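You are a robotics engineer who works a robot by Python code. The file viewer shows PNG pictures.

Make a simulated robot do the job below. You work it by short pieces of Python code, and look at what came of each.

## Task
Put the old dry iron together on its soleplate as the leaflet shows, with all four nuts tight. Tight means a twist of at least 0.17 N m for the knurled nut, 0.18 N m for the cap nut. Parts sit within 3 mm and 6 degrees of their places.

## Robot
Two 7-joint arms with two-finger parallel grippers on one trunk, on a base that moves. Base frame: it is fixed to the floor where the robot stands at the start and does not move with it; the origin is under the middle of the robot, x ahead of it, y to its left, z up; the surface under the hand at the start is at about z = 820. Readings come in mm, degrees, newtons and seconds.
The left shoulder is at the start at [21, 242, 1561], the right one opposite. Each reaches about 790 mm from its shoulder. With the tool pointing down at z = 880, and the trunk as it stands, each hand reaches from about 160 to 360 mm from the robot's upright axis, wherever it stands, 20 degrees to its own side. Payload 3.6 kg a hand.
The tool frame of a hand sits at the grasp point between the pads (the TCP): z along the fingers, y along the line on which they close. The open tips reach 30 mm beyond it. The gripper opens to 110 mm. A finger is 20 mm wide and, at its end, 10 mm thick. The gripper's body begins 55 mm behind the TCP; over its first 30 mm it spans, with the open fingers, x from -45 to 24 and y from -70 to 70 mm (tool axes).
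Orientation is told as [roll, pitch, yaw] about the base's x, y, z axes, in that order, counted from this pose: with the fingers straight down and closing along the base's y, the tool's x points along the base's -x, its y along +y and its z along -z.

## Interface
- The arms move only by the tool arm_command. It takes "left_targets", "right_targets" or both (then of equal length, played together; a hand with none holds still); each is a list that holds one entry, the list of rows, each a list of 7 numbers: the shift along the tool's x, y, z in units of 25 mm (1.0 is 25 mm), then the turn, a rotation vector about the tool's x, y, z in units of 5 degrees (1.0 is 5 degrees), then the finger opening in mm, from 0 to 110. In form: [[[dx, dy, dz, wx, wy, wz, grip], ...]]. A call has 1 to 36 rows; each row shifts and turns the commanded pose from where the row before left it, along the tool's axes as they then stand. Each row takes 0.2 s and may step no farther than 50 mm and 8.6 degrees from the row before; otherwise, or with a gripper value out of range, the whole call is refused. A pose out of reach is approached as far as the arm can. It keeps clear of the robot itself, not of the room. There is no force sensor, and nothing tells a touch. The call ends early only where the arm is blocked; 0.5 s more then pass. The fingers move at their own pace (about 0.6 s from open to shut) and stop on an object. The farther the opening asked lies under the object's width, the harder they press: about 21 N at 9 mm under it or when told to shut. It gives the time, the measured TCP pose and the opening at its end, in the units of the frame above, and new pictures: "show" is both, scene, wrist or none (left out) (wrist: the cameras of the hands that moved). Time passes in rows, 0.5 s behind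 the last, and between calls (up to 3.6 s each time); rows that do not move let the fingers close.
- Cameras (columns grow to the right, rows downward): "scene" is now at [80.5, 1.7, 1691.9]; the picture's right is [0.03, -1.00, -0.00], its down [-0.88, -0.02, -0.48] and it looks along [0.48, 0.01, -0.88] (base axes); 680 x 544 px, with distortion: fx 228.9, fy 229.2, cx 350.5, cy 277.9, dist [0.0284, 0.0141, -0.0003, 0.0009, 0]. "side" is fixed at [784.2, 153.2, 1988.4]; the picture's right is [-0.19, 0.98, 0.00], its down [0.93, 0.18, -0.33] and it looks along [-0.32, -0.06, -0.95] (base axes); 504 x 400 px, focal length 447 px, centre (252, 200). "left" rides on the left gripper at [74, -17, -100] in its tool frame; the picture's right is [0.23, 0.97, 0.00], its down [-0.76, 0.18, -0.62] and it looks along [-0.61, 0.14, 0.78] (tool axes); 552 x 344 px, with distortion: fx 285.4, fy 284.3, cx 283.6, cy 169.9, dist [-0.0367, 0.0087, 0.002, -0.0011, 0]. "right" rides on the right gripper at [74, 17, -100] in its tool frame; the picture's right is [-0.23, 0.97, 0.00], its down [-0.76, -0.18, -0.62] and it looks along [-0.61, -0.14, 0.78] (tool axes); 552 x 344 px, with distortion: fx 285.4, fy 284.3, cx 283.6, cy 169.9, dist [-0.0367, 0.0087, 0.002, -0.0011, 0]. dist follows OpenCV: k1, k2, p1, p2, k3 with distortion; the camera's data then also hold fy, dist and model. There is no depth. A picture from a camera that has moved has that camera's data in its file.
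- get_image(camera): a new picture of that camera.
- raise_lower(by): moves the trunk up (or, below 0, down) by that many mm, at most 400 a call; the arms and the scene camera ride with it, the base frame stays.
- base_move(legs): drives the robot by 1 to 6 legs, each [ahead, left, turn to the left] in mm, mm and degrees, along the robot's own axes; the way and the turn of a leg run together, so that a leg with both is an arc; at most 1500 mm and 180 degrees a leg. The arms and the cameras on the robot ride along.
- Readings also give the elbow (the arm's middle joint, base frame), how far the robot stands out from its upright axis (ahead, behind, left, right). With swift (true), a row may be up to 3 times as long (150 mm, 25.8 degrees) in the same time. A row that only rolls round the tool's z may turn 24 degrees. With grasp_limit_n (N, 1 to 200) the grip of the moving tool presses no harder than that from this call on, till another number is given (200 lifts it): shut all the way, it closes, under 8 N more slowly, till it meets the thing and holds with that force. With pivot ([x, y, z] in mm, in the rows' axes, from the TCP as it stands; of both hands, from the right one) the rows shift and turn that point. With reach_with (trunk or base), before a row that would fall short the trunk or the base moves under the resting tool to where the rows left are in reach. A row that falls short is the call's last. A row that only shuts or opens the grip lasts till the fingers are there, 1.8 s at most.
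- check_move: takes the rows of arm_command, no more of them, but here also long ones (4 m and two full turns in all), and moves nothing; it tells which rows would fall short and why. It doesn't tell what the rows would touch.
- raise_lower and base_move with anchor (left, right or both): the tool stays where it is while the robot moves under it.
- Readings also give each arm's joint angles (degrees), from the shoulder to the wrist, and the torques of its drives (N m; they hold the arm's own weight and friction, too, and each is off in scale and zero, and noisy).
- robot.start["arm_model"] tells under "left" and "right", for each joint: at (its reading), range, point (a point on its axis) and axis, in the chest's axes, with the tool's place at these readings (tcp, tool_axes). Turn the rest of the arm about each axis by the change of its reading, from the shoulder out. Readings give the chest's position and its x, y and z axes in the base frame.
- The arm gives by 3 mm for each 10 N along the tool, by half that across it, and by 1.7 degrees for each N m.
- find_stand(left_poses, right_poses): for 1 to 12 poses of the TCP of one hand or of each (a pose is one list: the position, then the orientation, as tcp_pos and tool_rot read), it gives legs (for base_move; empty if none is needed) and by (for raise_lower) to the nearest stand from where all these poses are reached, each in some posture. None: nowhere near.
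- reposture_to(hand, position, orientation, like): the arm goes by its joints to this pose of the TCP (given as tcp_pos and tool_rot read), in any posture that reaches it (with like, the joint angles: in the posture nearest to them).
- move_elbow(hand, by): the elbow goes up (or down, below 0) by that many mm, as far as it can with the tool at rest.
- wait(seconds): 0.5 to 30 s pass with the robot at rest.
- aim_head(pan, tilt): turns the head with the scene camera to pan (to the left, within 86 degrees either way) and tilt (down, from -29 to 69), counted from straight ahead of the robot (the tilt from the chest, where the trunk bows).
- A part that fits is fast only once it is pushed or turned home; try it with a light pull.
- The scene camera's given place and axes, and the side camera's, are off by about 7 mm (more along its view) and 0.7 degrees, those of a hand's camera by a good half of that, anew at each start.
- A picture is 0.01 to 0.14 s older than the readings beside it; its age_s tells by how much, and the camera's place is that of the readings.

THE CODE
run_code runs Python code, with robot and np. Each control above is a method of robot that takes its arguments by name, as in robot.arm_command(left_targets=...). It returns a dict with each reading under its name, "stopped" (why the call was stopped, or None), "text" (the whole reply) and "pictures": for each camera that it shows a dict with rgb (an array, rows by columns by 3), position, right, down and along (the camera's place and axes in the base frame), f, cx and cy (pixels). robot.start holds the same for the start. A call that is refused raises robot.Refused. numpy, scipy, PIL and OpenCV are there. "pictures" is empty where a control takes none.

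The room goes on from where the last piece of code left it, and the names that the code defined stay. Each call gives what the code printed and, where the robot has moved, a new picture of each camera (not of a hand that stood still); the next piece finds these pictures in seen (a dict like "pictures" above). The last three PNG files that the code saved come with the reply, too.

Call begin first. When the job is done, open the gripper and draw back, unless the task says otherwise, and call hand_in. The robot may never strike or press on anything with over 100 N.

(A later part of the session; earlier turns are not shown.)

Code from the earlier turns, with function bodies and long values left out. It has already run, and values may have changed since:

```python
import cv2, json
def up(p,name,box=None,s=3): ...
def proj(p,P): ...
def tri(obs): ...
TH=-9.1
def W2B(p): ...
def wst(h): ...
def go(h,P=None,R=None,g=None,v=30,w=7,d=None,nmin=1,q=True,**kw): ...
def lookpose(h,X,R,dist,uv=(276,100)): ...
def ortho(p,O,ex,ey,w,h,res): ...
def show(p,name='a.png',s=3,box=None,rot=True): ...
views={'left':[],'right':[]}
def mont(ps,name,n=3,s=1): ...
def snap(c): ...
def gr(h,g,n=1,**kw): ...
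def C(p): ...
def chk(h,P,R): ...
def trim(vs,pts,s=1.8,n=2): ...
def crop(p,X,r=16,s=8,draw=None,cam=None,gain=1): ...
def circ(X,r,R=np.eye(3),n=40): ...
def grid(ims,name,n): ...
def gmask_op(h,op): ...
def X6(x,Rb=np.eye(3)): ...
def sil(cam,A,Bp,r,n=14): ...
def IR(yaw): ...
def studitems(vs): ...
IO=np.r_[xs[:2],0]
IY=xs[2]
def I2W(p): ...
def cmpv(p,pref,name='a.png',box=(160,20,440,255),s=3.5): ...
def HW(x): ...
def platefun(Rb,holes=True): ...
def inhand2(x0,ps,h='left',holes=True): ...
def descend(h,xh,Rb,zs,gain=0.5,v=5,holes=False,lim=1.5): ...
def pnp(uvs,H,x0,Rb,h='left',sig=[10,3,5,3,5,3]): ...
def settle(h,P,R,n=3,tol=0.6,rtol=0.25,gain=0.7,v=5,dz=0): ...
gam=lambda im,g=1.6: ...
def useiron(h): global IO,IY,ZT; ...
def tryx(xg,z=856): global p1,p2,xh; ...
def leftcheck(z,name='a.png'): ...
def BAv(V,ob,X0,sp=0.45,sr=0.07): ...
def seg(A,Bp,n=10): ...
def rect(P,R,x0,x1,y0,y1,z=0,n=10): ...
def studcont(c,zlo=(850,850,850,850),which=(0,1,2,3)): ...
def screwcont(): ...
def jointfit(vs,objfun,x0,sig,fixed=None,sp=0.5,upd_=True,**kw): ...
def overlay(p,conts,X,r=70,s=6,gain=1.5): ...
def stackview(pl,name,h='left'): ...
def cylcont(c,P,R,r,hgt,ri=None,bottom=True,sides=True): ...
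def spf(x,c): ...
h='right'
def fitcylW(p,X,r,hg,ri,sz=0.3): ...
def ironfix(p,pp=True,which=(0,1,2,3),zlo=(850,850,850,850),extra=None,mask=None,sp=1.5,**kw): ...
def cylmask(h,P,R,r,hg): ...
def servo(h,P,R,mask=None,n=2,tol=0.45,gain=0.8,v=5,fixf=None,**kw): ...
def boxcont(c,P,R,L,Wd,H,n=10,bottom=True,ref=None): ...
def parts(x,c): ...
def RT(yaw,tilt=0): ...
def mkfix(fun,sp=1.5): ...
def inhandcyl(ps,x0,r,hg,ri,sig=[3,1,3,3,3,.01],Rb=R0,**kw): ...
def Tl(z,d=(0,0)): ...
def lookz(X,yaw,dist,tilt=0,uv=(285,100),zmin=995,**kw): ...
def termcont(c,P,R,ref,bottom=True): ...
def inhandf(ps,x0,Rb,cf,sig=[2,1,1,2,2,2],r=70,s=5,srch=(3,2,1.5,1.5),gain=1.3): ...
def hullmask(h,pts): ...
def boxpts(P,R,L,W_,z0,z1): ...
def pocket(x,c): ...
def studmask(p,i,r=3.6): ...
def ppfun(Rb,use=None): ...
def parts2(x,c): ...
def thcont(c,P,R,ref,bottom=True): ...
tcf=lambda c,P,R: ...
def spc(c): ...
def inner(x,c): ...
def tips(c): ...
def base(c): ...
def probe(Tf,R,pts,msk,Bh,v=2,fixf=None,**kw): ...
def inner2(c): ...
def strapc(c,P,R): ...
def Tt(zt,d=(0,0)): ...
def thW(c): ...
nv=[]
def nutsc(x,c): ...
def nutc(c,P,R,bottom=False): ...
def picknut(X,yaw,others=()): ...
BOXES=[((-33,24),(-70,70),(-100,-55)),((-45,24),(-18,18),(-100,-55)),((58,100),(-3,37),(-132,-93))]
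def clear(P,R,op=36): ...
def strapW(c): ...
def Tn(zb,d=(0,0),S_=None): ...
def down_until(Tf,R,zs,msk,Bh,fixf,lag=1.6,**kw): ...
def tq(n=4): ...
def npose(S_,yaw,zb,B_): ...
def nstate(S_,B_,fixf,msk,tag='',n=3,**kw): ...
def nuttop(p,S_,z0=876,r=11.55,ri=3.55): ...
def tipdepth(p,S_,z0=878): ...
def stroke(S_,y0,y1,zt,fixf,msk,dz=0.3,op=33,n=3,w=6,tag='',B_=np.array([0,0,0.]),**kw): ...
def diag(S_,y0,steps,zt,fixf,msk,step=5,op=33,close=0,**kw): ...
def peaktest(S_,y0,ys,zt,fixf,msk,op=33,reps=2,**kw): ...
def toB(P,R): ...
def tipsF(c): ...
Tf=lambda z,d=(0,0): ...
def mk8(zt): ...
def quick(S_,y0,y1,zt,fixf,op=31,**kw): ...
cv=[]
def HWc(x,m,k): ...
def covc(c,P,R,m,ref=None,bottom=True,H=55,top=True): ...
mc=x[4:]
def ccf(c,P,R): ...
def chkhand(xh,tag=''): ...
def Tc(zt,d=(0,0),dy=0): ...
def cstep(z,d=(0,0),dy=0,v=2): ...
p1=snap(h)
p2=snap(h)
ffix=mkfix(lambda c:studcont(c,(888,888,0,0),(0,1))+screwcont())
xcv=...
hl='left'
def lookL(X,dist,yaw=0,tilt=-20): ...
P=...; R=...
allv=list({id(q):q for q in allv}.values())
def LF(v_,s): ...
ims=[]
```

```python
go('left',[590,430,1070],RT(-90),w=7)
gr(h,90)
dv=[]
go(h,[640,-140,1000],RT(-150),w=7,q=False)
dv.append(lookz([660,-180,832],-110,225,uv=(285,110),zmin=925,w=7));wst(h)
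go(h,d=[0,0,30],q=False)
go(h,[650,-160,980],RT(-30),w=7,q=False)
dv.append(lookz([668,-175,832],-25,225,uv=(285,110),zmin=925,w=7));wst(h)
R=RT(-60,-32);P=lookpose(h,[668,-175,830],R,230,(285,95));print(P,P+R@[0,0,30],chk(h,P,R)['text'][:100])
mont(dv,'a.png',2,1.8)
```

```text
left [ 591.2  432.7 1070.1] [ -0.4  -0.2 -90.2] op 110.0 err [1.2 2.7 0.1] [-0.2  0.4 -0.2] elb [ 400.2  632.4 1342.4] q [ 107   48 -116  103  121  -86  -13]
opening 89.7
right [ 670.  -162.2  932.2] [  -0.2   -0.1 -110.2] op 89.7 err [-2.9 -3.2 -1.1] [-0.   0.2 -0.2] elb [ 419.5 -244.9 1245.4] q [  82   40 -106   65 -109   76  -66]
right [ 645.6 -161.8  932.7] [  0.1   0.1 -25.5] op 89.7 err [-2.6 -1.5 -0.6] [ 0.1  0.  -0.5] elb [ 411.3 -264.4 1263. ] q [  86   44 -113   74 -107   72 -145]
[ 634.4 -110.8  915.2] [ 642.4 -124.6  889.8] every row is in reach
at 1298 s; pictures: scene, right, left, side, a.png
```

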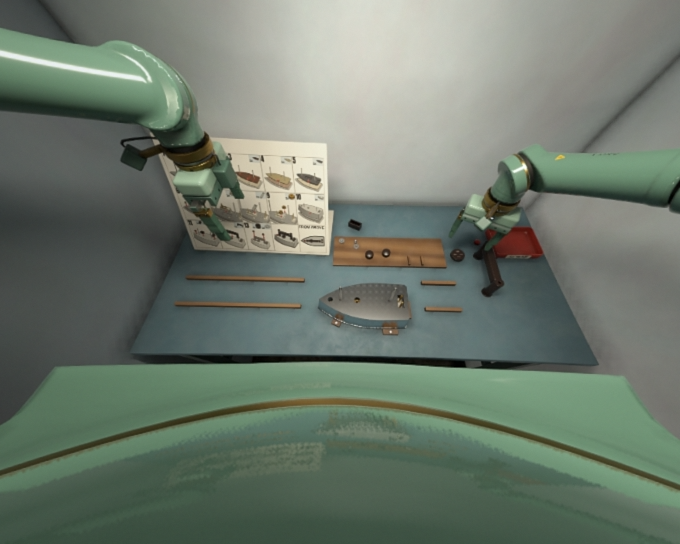

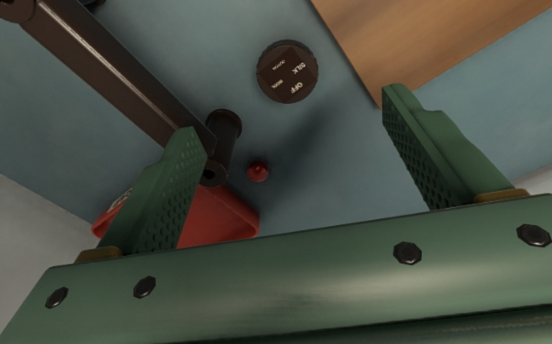

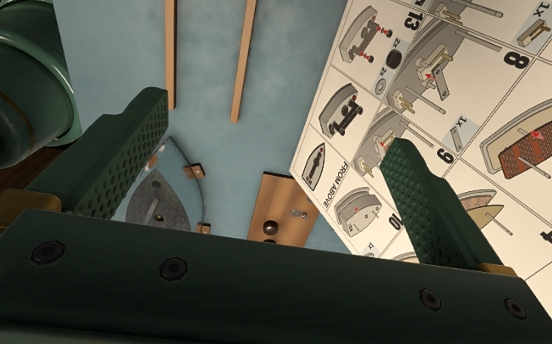

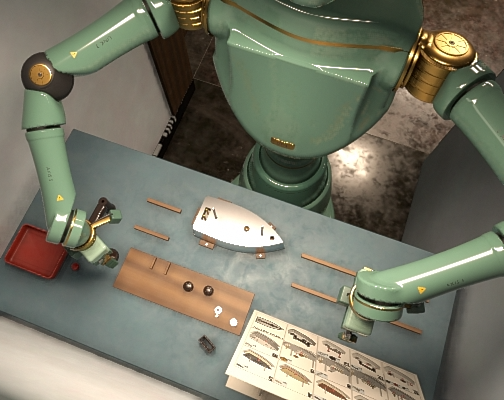

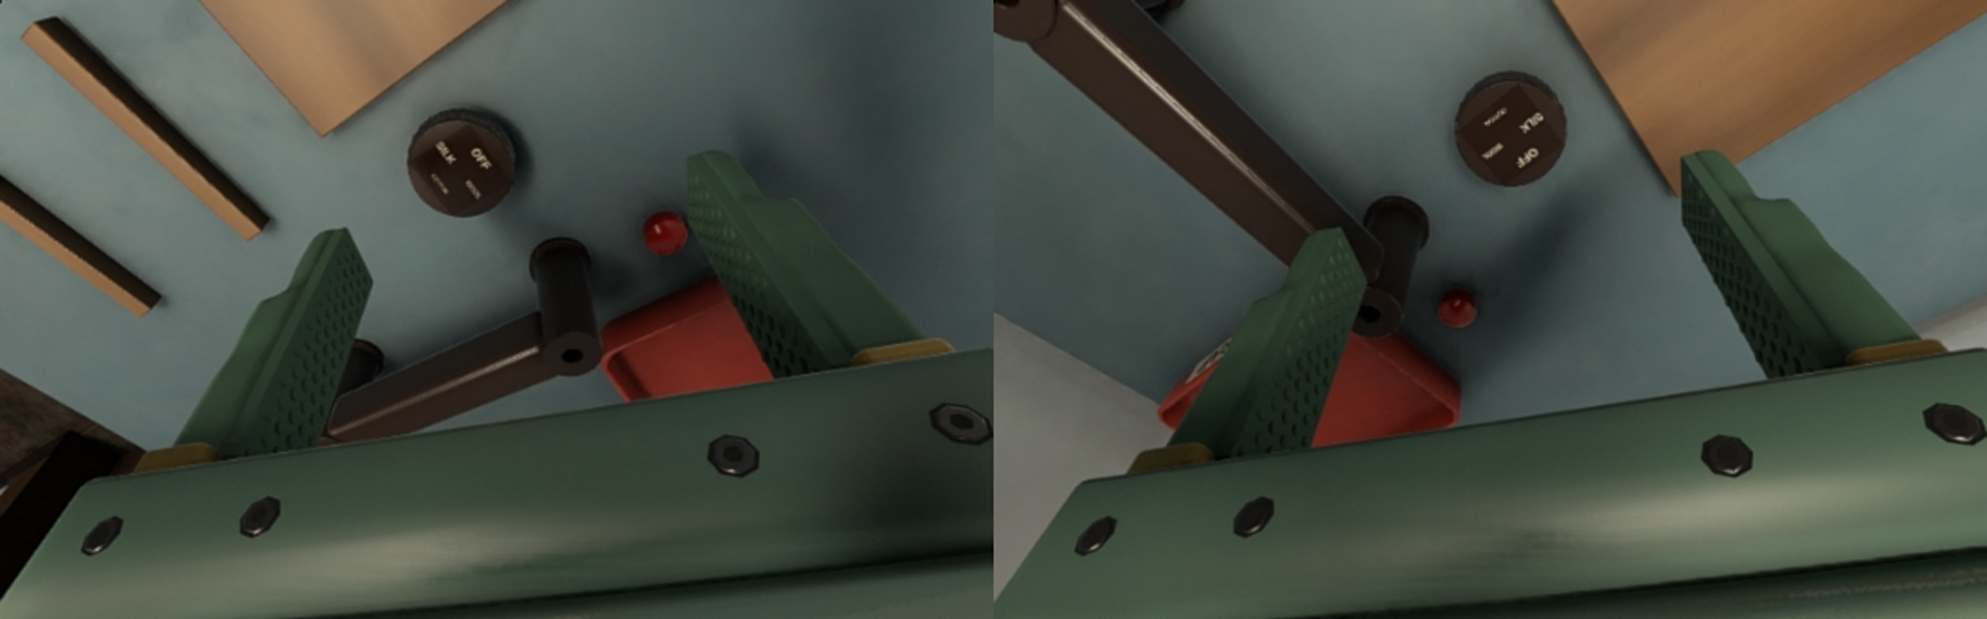

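```python
def lowest(P,R,op):
    bx=BOXES+[((-12,12),(-op/2-19,op/2+19),(-55,30))]
    pts=np.array([[x,y,z] for b in bx for x in b[0] for y in b[1] for z in b[2]])@R.T+P
    return pts[pts[:,2].argmin()].round(),pts.min(0).round(),pts.max(0).round()
R=RT(-90,-47);P=lookpose(h,[668,-170,830],R,215,(285,105));print(P,lowest(P,R,90),chk(h,P,R)['text'][:200])
go(h,[660,-90,1000],RT(-90),w=7,q=False)
assert lowest(P,R,90)[0][2]>850
go(h,P+[0,0,60],R,w=5,v=15);go(h,P,R,v=10)
p=snap(h);dv.append(p);show(p,'a.png',5,box=(130,20,450,200))
```

```text
[671.2 -90.  881.9] (array([ 607., -104.,  853.]), array([ 601., -120.,  853.]), array([741.,  75., 983.])) every row is in reach
right [668.6 -93.5 942.3] [ -0.1 -46.7 -90. ] op 89.7 err [-2.6 -3.6  0.4] [ 0.3  0.1 -0.1] elb [ 478.7  -85.  1245.4] q [  87    8 -134   55 -133  104  -68]
right [668.6 -91.5 883. ] [ -0.1 -46.7 -90. ] op 89.7 err [-2.6 -1.5  1.1] [ 0.3  0.1 -0.1] elb [ 465.6  -55.8 1191.3] q [  76    2 -133   38 -132   98  -70]
at 1304 s; pictures: scene, right, side, a.png
```

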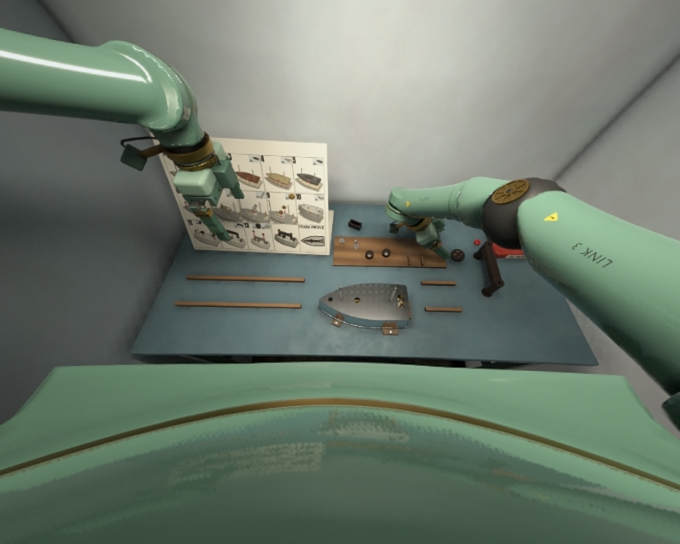

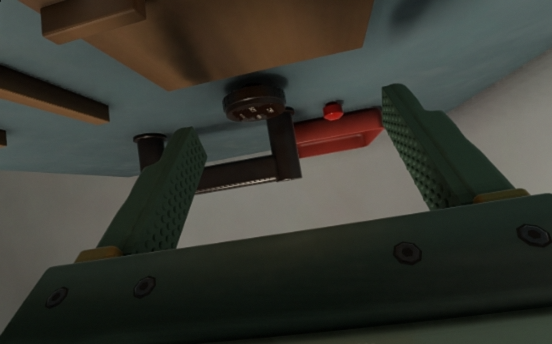

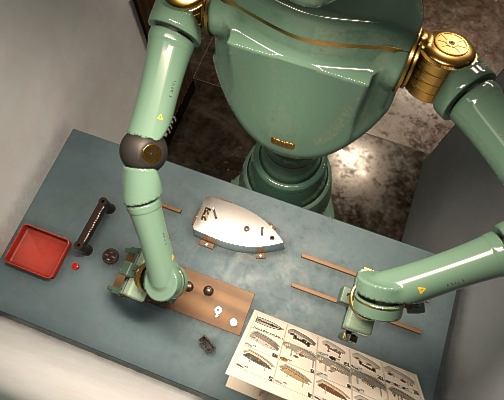

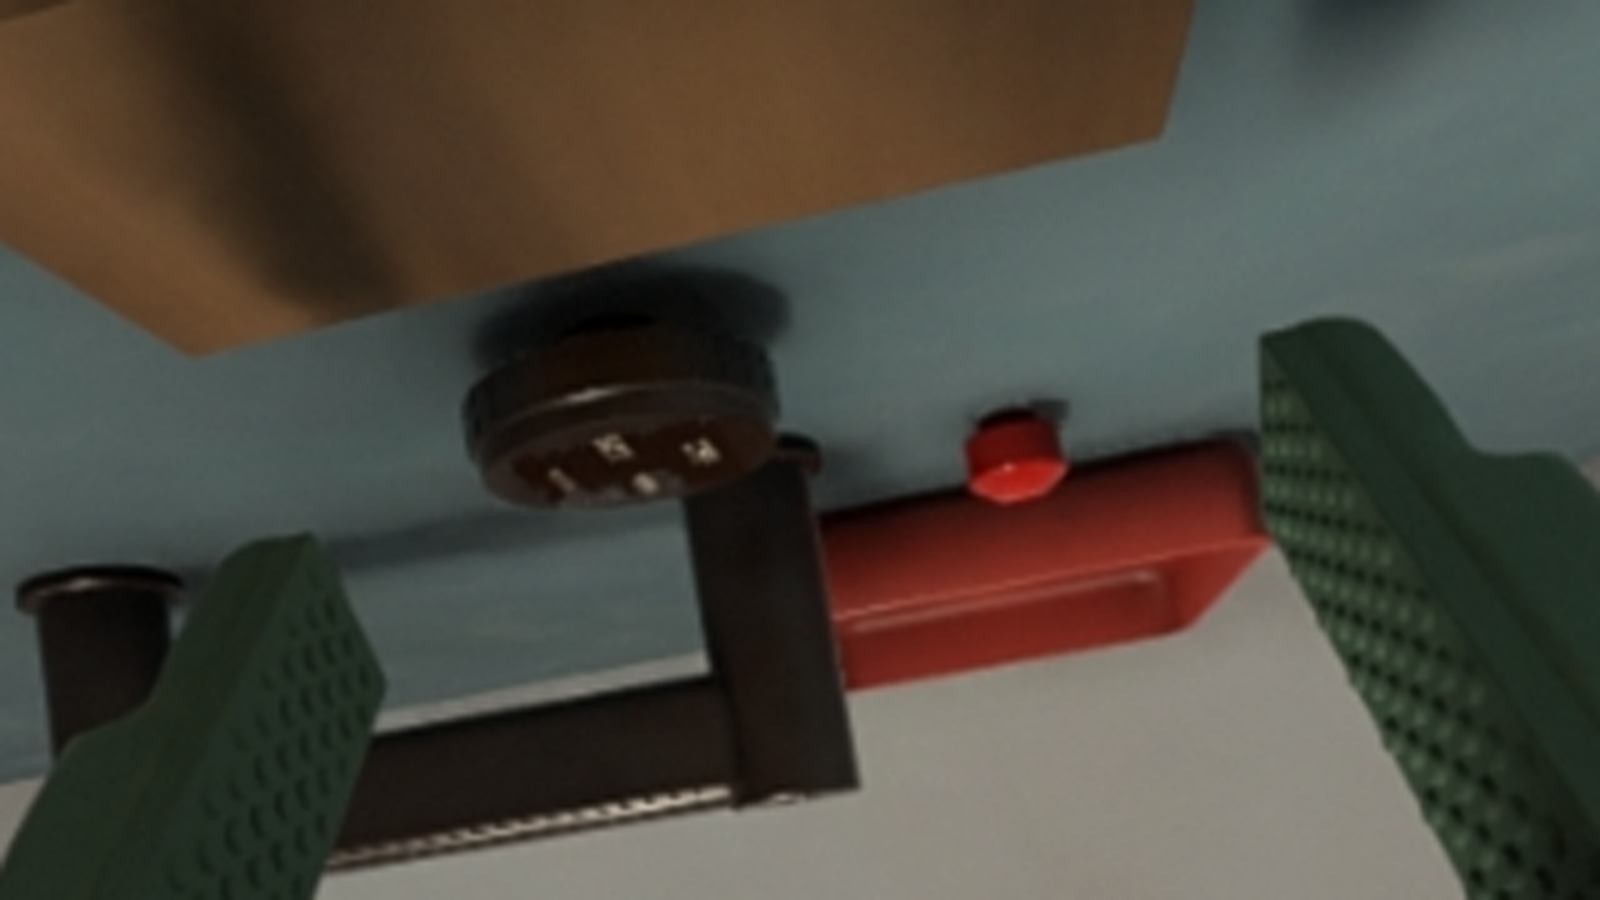

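```python
go(h,d=[0,0,80],v=15,q=False);go(h,[660,-130,990],RT(-120),w=6,q=False);go(h,[660,-160,990],RT(-180),w=7,q=False)
dv.append(lookz([650,-185,840],180,235,uv=(285,110),zmin=925,w=7));wst(h)
mont(dv,'a.png',2,1.8)
```

```text
right [ 675.9 -193.   949.5] [ -0.2  -0.1 179.8] op 89.7 err [-2.6 -2.2 -0.7] [ 0.2  0.1 -0.2] elb [ 411.9 -255.9 1238.6] q [  78   43  -95   62 -116   84   -5]
at 1311 s; pictures: scene, right, side, a.png
```

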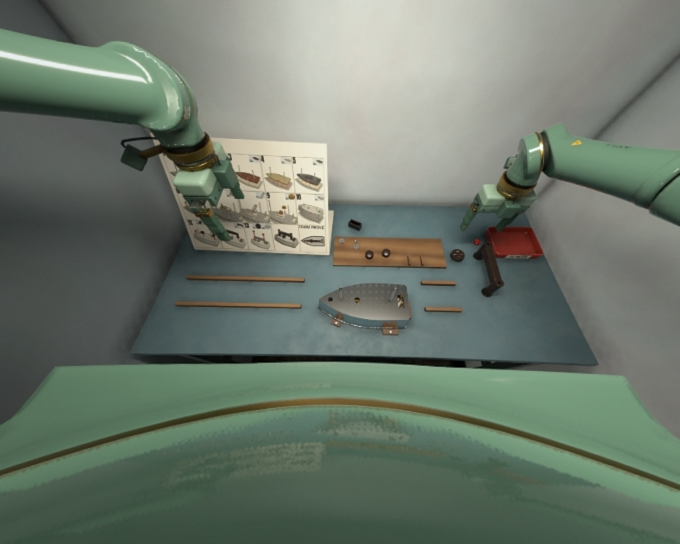

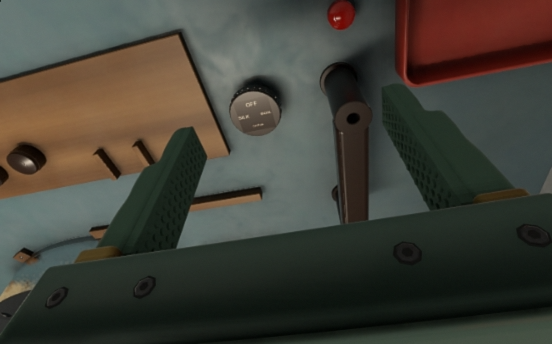

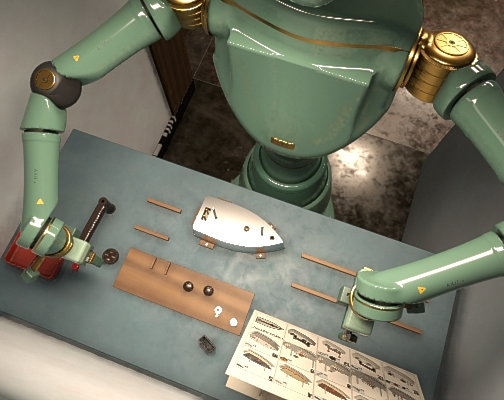

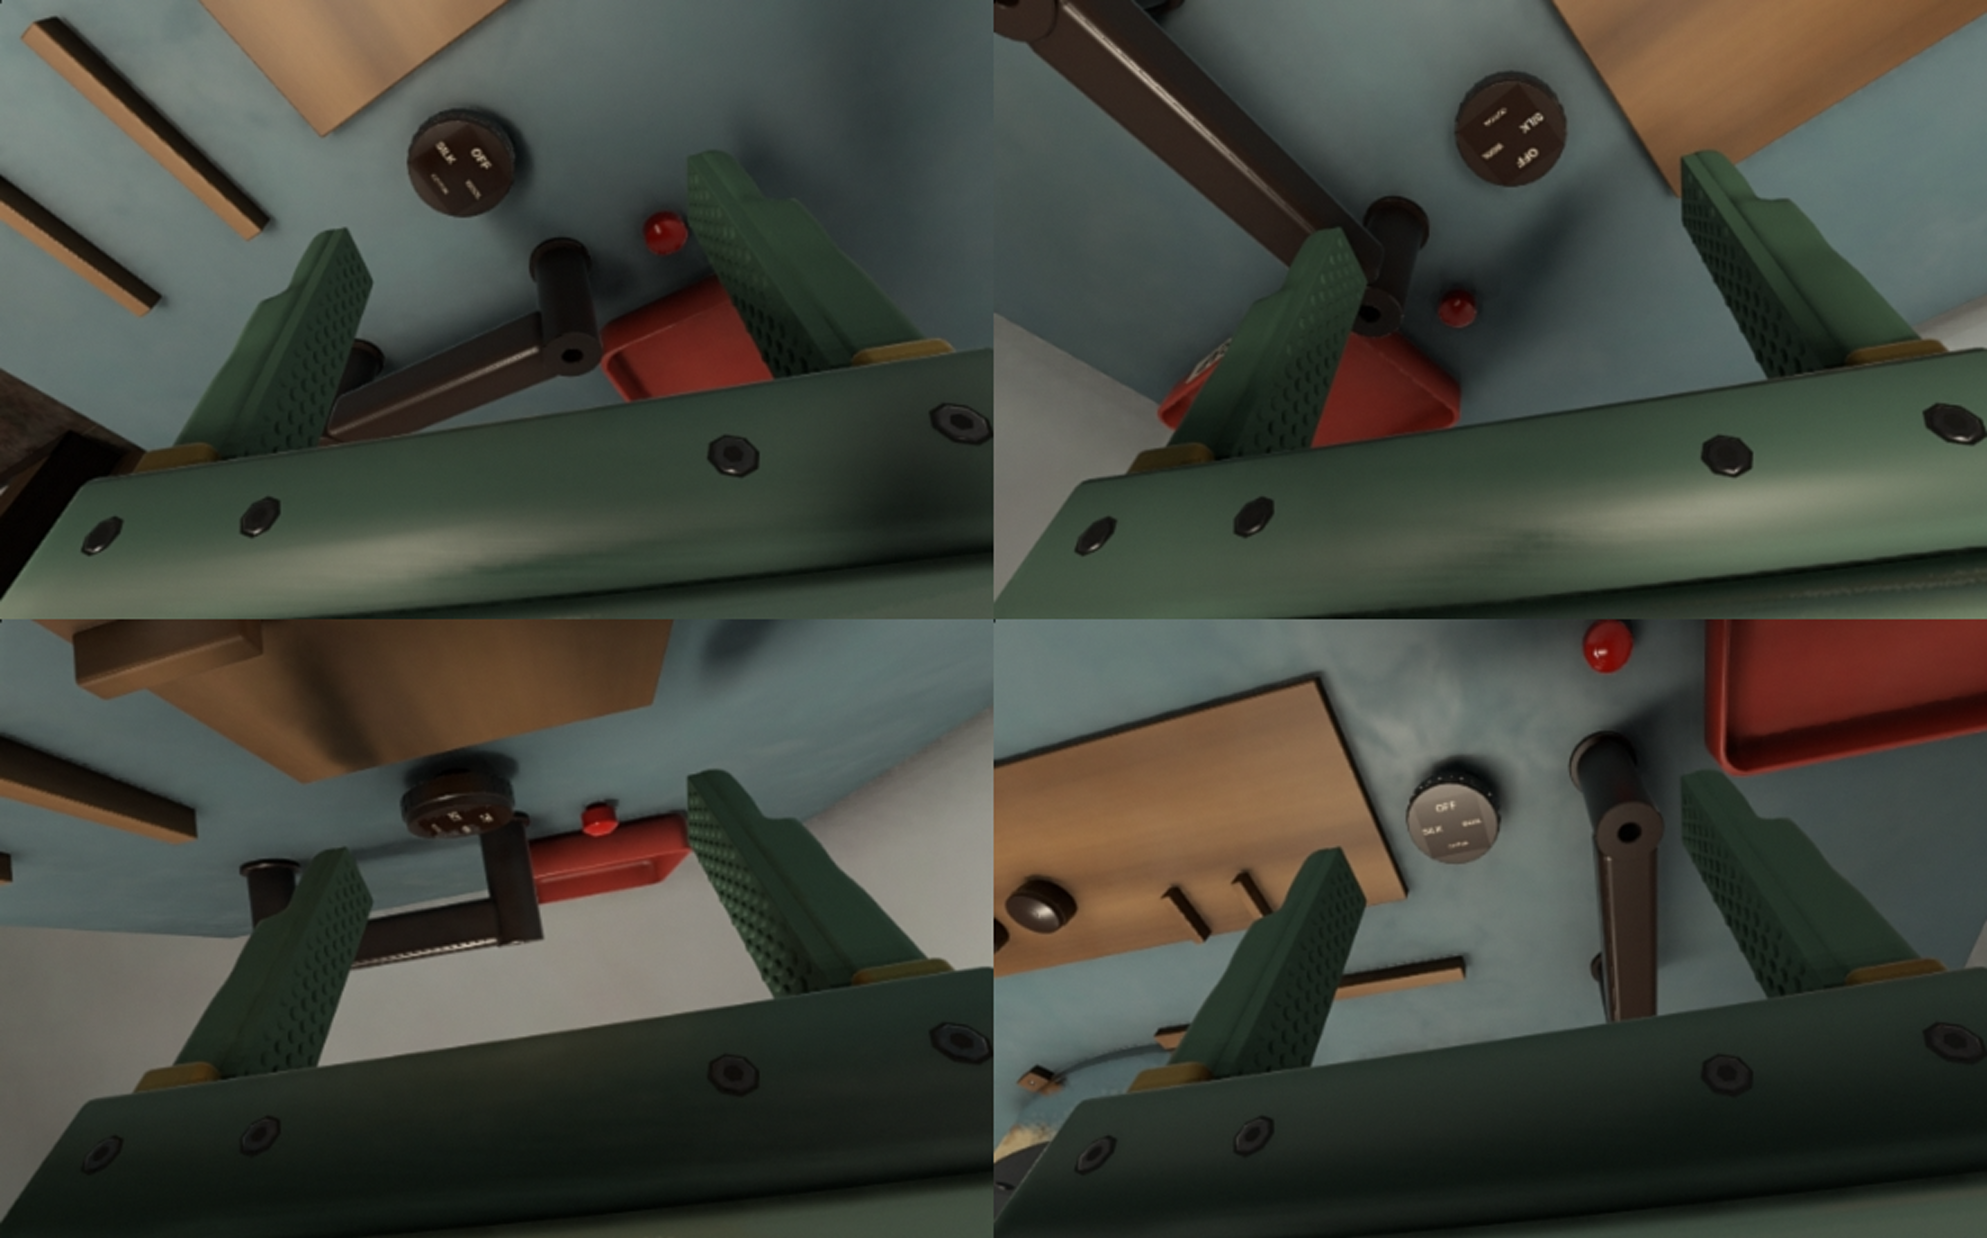

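```python
go(h,d=[0,0,50],q=False)
print('dial',trim(dv,[(461,170),(1511,133),(460,821),(1453,823)]))
print('lens',trim(dv,[(665,234),(1457,308),(600,822),(1608,646)]))
print('hole far',trim(dv,[(572,355),(1371,313),(1629,831)]))
print('hole near',tri([(C(cv[0]),np.array([663,178])/1.8),(C(cv[1]),np.array([1755-994,97])/1.8),(C(cv[3]),np.array([1671-994,893-619])/1.8)]))
print('hole far cv',tri([(C(cv[0]),np.array([924,97])/1.8),(C(dv[0]),np.array([572,355])/1.8),(C(dv[3]),np.array([1629-994,831-619])/1.8)]))
def dlc(x,c):
    o=cylcont(c,x[0:3],np.eye(3),x[3],x[4])
    o+=cylcont(c,x[5:8],np.eye(3),x[8],x[9])
    return o
D0=trim(dv,[(461,170),(1511,133),(460,821),(1453,823)])[0];L0=trim(dv,[(665,234),(1457,308),(600,822),(1608,646)])[0]
xd0=np.r_[D0,19.5,11,L0[:2],L0[2]+2,8,7.5]
grid([overlay(p,dlc(xd0,C(p)),D0-[0,0,8],45,5,gain=2) for p in dv]+[overlay(p,dlc(xd0,C(p)),L0,22.5.__int__(),10,gain=2)[:440,:440].repeat(1,0) if False else cv2.resize(overlay(p,dlc(xd0,C(p)),L0,22,10,gain=2),(450,450)) for p in dv],'a.png',4)
```

```text
dial (array([ 645. , -160.4,  838.3]), [1.7, 1.6, 1.4, 1.2])
lens (array([ 700.2, -236.9,  830.2]), [0.9, 0.5, 0.3, 0.6])
hole far (array([ 651.6, -230.1,  885. ]), [1.0, 0.7, 0.6])
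hole near (array([ 525.1, -223.9,  884.4]), [0.1, 0.4, 0.2])
hole far cv (array([ 651.5, -230.3,  885. ]), [0.6, 1.0, 0.6])
at 1312 s; pictures: scene, right, side, a.png
```

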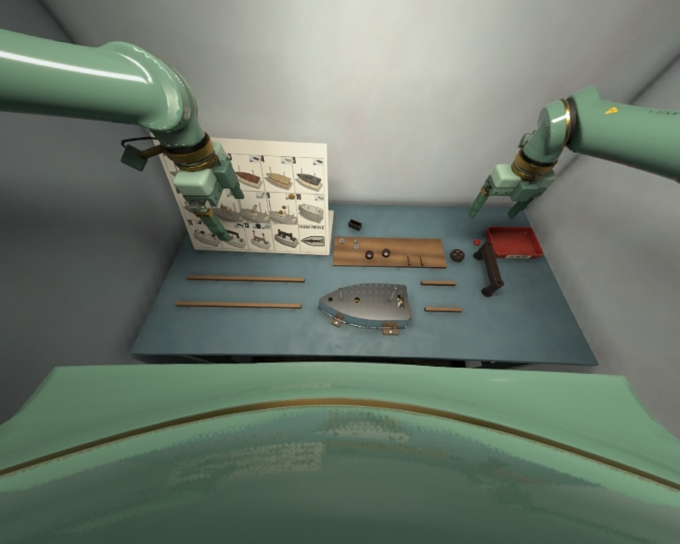

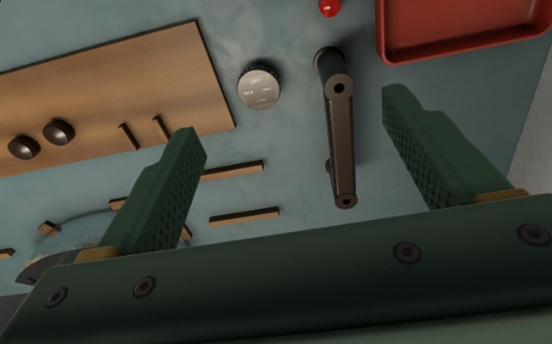

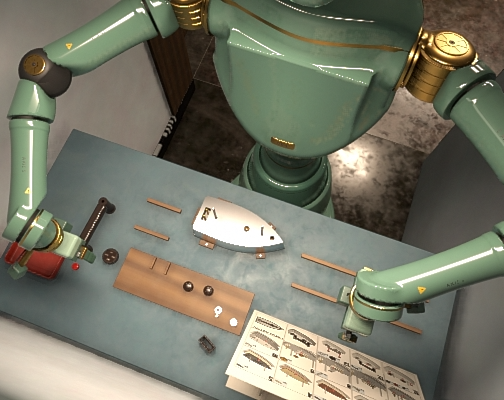

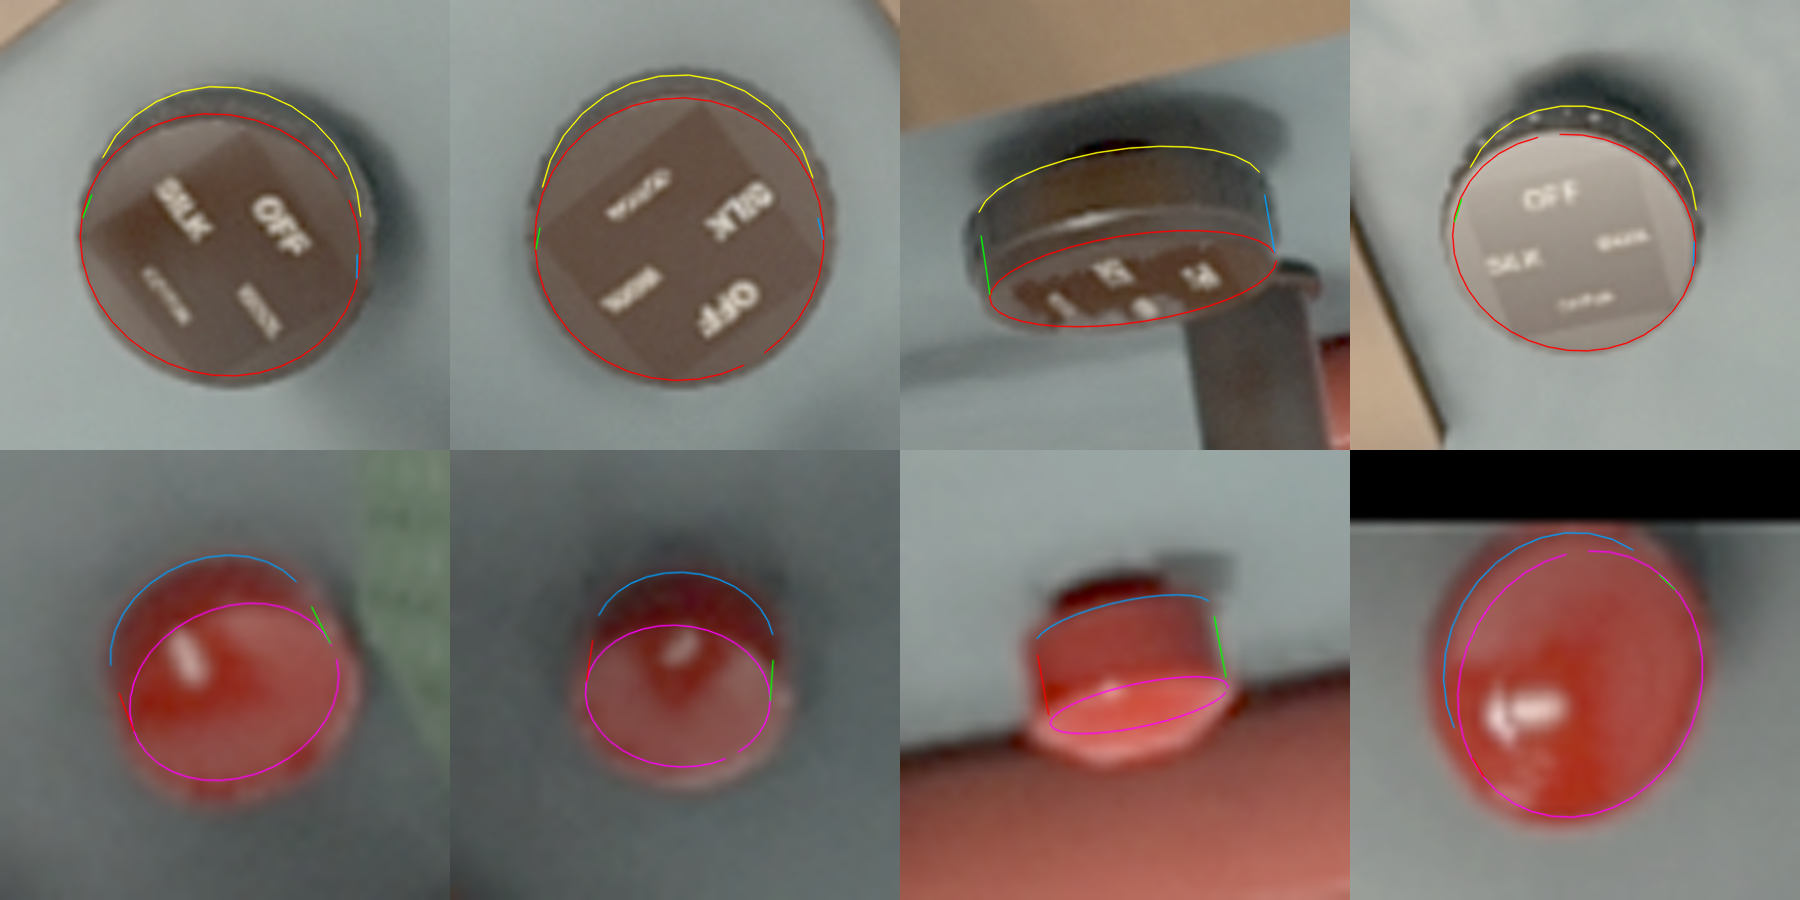

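```python
def silcyl(c,P,R,r,hg,far=True,n=16,ref=None):
    up_=R[:,2];P0,Rr=ref or (P,R);d=Rr.T@(c['position']-P0);a0=np.arctan2(d[1],d[0]);o=[]
    a=a0+np.linspace(-1.45,1.45,n);o.append((P-up_*hg+np.c_[r*np.cos(a),r*np.sin(a),0*a]@R.T,None))
    if far:a=a+np.pi;o.append((P+np.c_[r*np.cos(a),r*np.sin(a),0*a]@R.T,None))
    if np.hypot(d[0],d[1])>0.45*abs(d[2]):o+=sil(c,P-up_*hg*.15,P-up_*hg*.85,r,4)
    return o
def postc(c,P,R,r=12,ri=3.7,rf=15,H=64.7):
    up_=R[:,2]
    return [(circ(P,ri,R,14)[:-1],None),(circ(P,r,R,28)[:-1],None)]
def dlc(x,c):
    o=silcyl(c,x[0:3],np.eye(3),x[3],x[4],ref=(D0,np.eye(3)))
    o+=silcyl(c,x[5:8],np.eye(3),x[8],x[9],far=(c['position'][2]>950),ref=(L0,np.eye(3)))
    o+=postc(c,x[10:13],np.eye(3),x[13],x[14]) if c['position'][2]>950 else sil(c,x[10:13]-[0,0,3],x[10:13]-[0,0,25],x[13],8)[:1]
    return o
xd=jointfit(dv,dlc,np.r_[D0[:2],838,20.8,11,L0[:2],832.5,9,8,651.6,-230.1,885,12,3.7],np.r_[1,1,1,1,1,1,1,1,1,1,1,1,1,1,1],sp=.4,srch=(3,2,1.5,1.5),thr=3)
grid([overlay(p,dlc(xd,C(p))+[(circ(np.r_[xd[:2],820.3],7),None)],D0-[0,0,8],45,5,gain=2) for p in dv]+[cv2.resize(overlay(p,dlc(xd,C(p))+[(circ(np.r_[xd[5:7],820.3],5.75),None)],L0,22,10,gain=2),(450,450)) for p in dv]+[overlay(p,dlc(xd,C(p)),xd[10:13],45,5,gain=2) for p in dv],'a.png',4)
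```

```text
jointfit [645.01, -160.16, 838.51, 20.81, 9.87, 700.19, -236.44, 833.89, 8.66, 8.98, 650.87, -230.39, 884.69, 11.73, 4.02] views [0.0, 1.2, 0.3, 0.0, -0.1, -0.5, 0.5, 0.1, -0.1, -0.6, -0.2, -0.0]
at 1312 s; pictures: a.png
```

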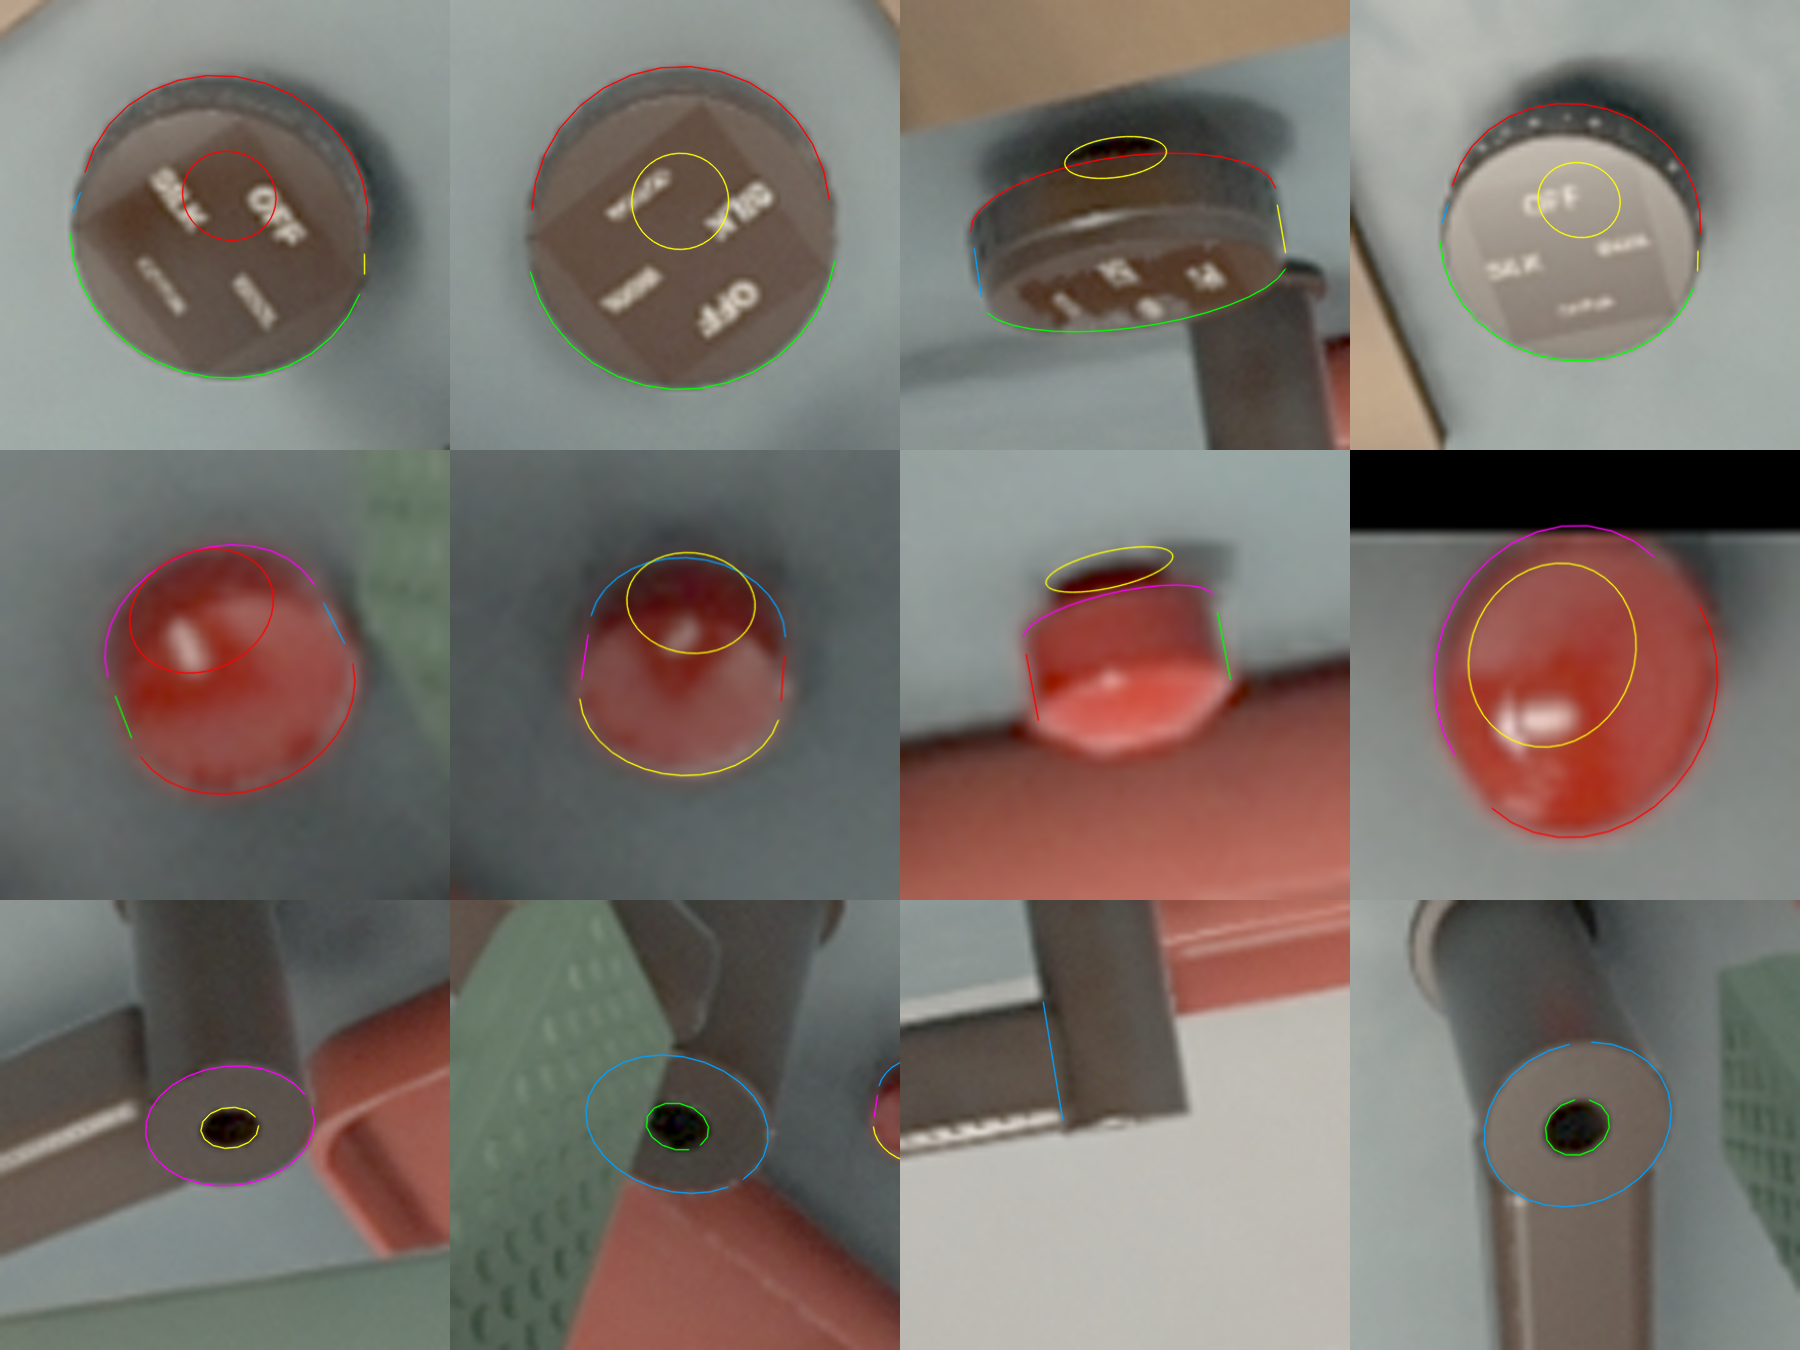

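```python
go(h,[660,-60,1000],RT(-110),w=7,q=False)
go(h,[660,100,1000],RT(-30),w=7)
G0=np.array([765,170,840.])
for yaw,tl,dist in((0,-15,215),(0,-42,215),(-60,-10,215),(-120,0,215),(110,0,215)):
    R=RT(yaw,tl);P=lookpose(h,G0,R,dist,(285,105));print(yaw,tl,P,lowest(P,R,90),chk(h,P,R)['text'][:330] if yaw<50 else '')
print(robot.find_stand(right_poses=[list(map(float,np.r_[W2B([765,170,875]),0,0,-55+TH]))]) )
```

```text
right [658.7  97.3 999.7] [  0.3   0.  -30.4] op 89.7 err [-1.3 -2.7 -0.3] [ 0.3 -0.2 -0.4] elb [ 479.8 -114.4 1283.2] q [  91   14 -108   70 -110   84 -118]
0 -15 [724.6 173.2 926.4] (array([721., 109., 894.]), array([594., 103., 894.]), array([ 754.,  243., 1039.])) every row is in reach
0 -42 [689.8 173.2 898.7] (array([701., 109., 868.]), array([527., 103., 868.]), array([ 719.,  243., 1003.])) every row is in reach
-60 -10 [751.4 199.9 929.6] (array([693., 174., 898.]), array([670., 145., 898.]), array([ 823.,  324., 1050.])) right hand would fall short: row 3, 4 (row 3: the arm is stretched; short by 20.0 mm and 4.0 degrees; the last pose is in reach with the trunk moved by -150.0 mm; with reach_with the robot looks for a place from which the rows are in reach)
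-120 0 [776.1 182.8 933.9] (array([715., 204., 904.]), array([699., 119., 904.]), array([ 858.,  271., 1066.])) right hand would fall short: row 7, 8, 9, 10, 11, 12 (row 7: the arm is stretched; short by 9.0 mm and 5.0 degrees; the last pose is in reach with the trunk moved by -200.0 mm; with reach_with the robot looks for a place from which the rows are in reach)
110 0 [767.7 153.3 933.9] (array([824., 186., 904.]), array([691.,  47., 904.]), array([ 842.,  208., 1066.])) 
{'stopped': None, 'text': 'legs: [[75.0, 75.0, 0.0], [0.0, 0.0, 15.0]]\nby: -100.0', 'legs': [[75.0, 75.0, 0.0], [0.0, 0.0, 15.0]], 'by': -100.0, 'pictures': {}}
at 1318 s; pictures: scene, right, side
```

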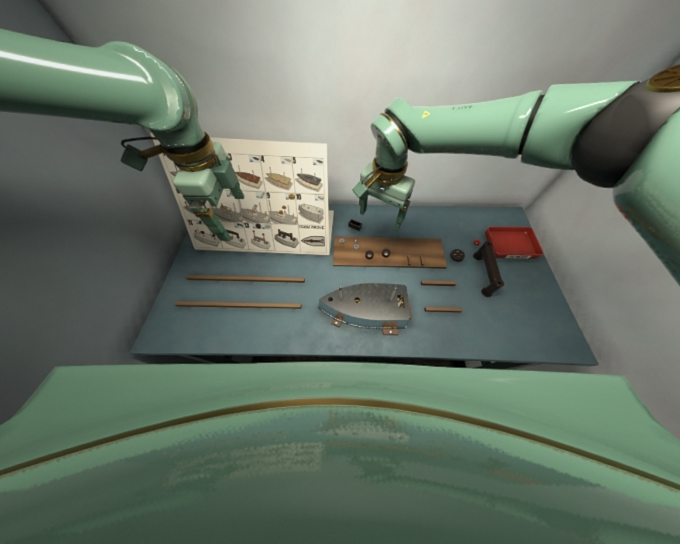

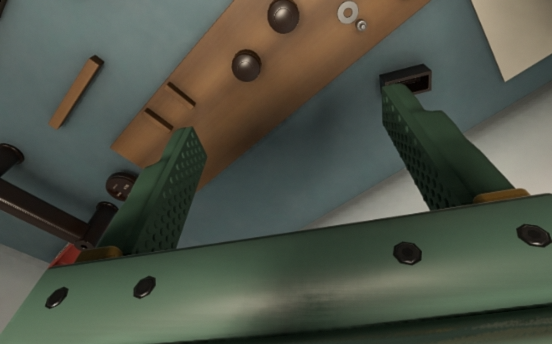

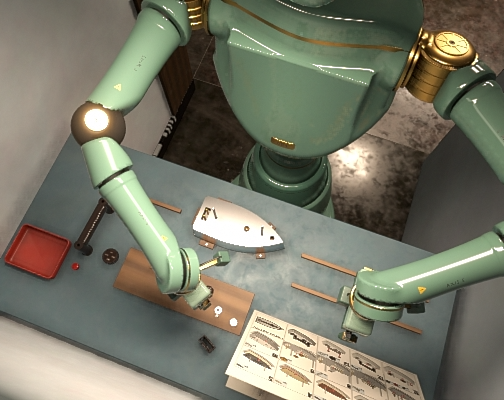

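```python
gv=[snap(h)]
R=RT(0,-15);P=lookpose(h,G0+[0,-25,0],R,215,(285,105));go(h,P,R,w=6,v=15);gv.append(snap(h))
R=RT(0,-45);P=lookpose(h,G0+[0,-25,-5],R,215,(285,105));print(lowest(P,R,90));assert lowest(P,R,90)[0][2]>855
go(h,P,R,w=4,v=10);gv.append(snap(h))
go(h,d=[0,0,70],v=15,q=False)
R=RT(25,-20);P=lookpose(h,G0,R,225,(285,105));print(lowest(P,R,90),chk(h,P,R)['text'][:100])
gv.append(nv[1]);gv.append(nv[2])
grid([crop(p,G0,60,5,gain=2) for p in gv],'a.png',3)
```

```text
right [724.3 146.1 927.7] [ -0.3 -15.    0.2] op 89.7 err [-0.3 -2.1  1.3] [-0.3 -0.   0.1] elb [ 471.8  -25.7 1224.9] q [  81   -2 -112   44 -115   66 -145]
(array([700.,  84., 860.]), array([523.,  78., 860.]), array([717., 218., 992.]))
right [685.9 145.1 891.4] [  0.5 -45.2  -0.6] op 89.7 err [-0.9 -3.1  1.8] [ 0.4 -0.2 -0.2] elb [ 475.8  -39.7 1235.7] q [  85   -1 -137   74 -164   60  -73]
(array([740.,  92., 897.]), array([572.,  63., 897.]), array([ 760.,  219., 1039.])) every row is in reach
at 1324 s; pictures: scene, right, side, a.png
```

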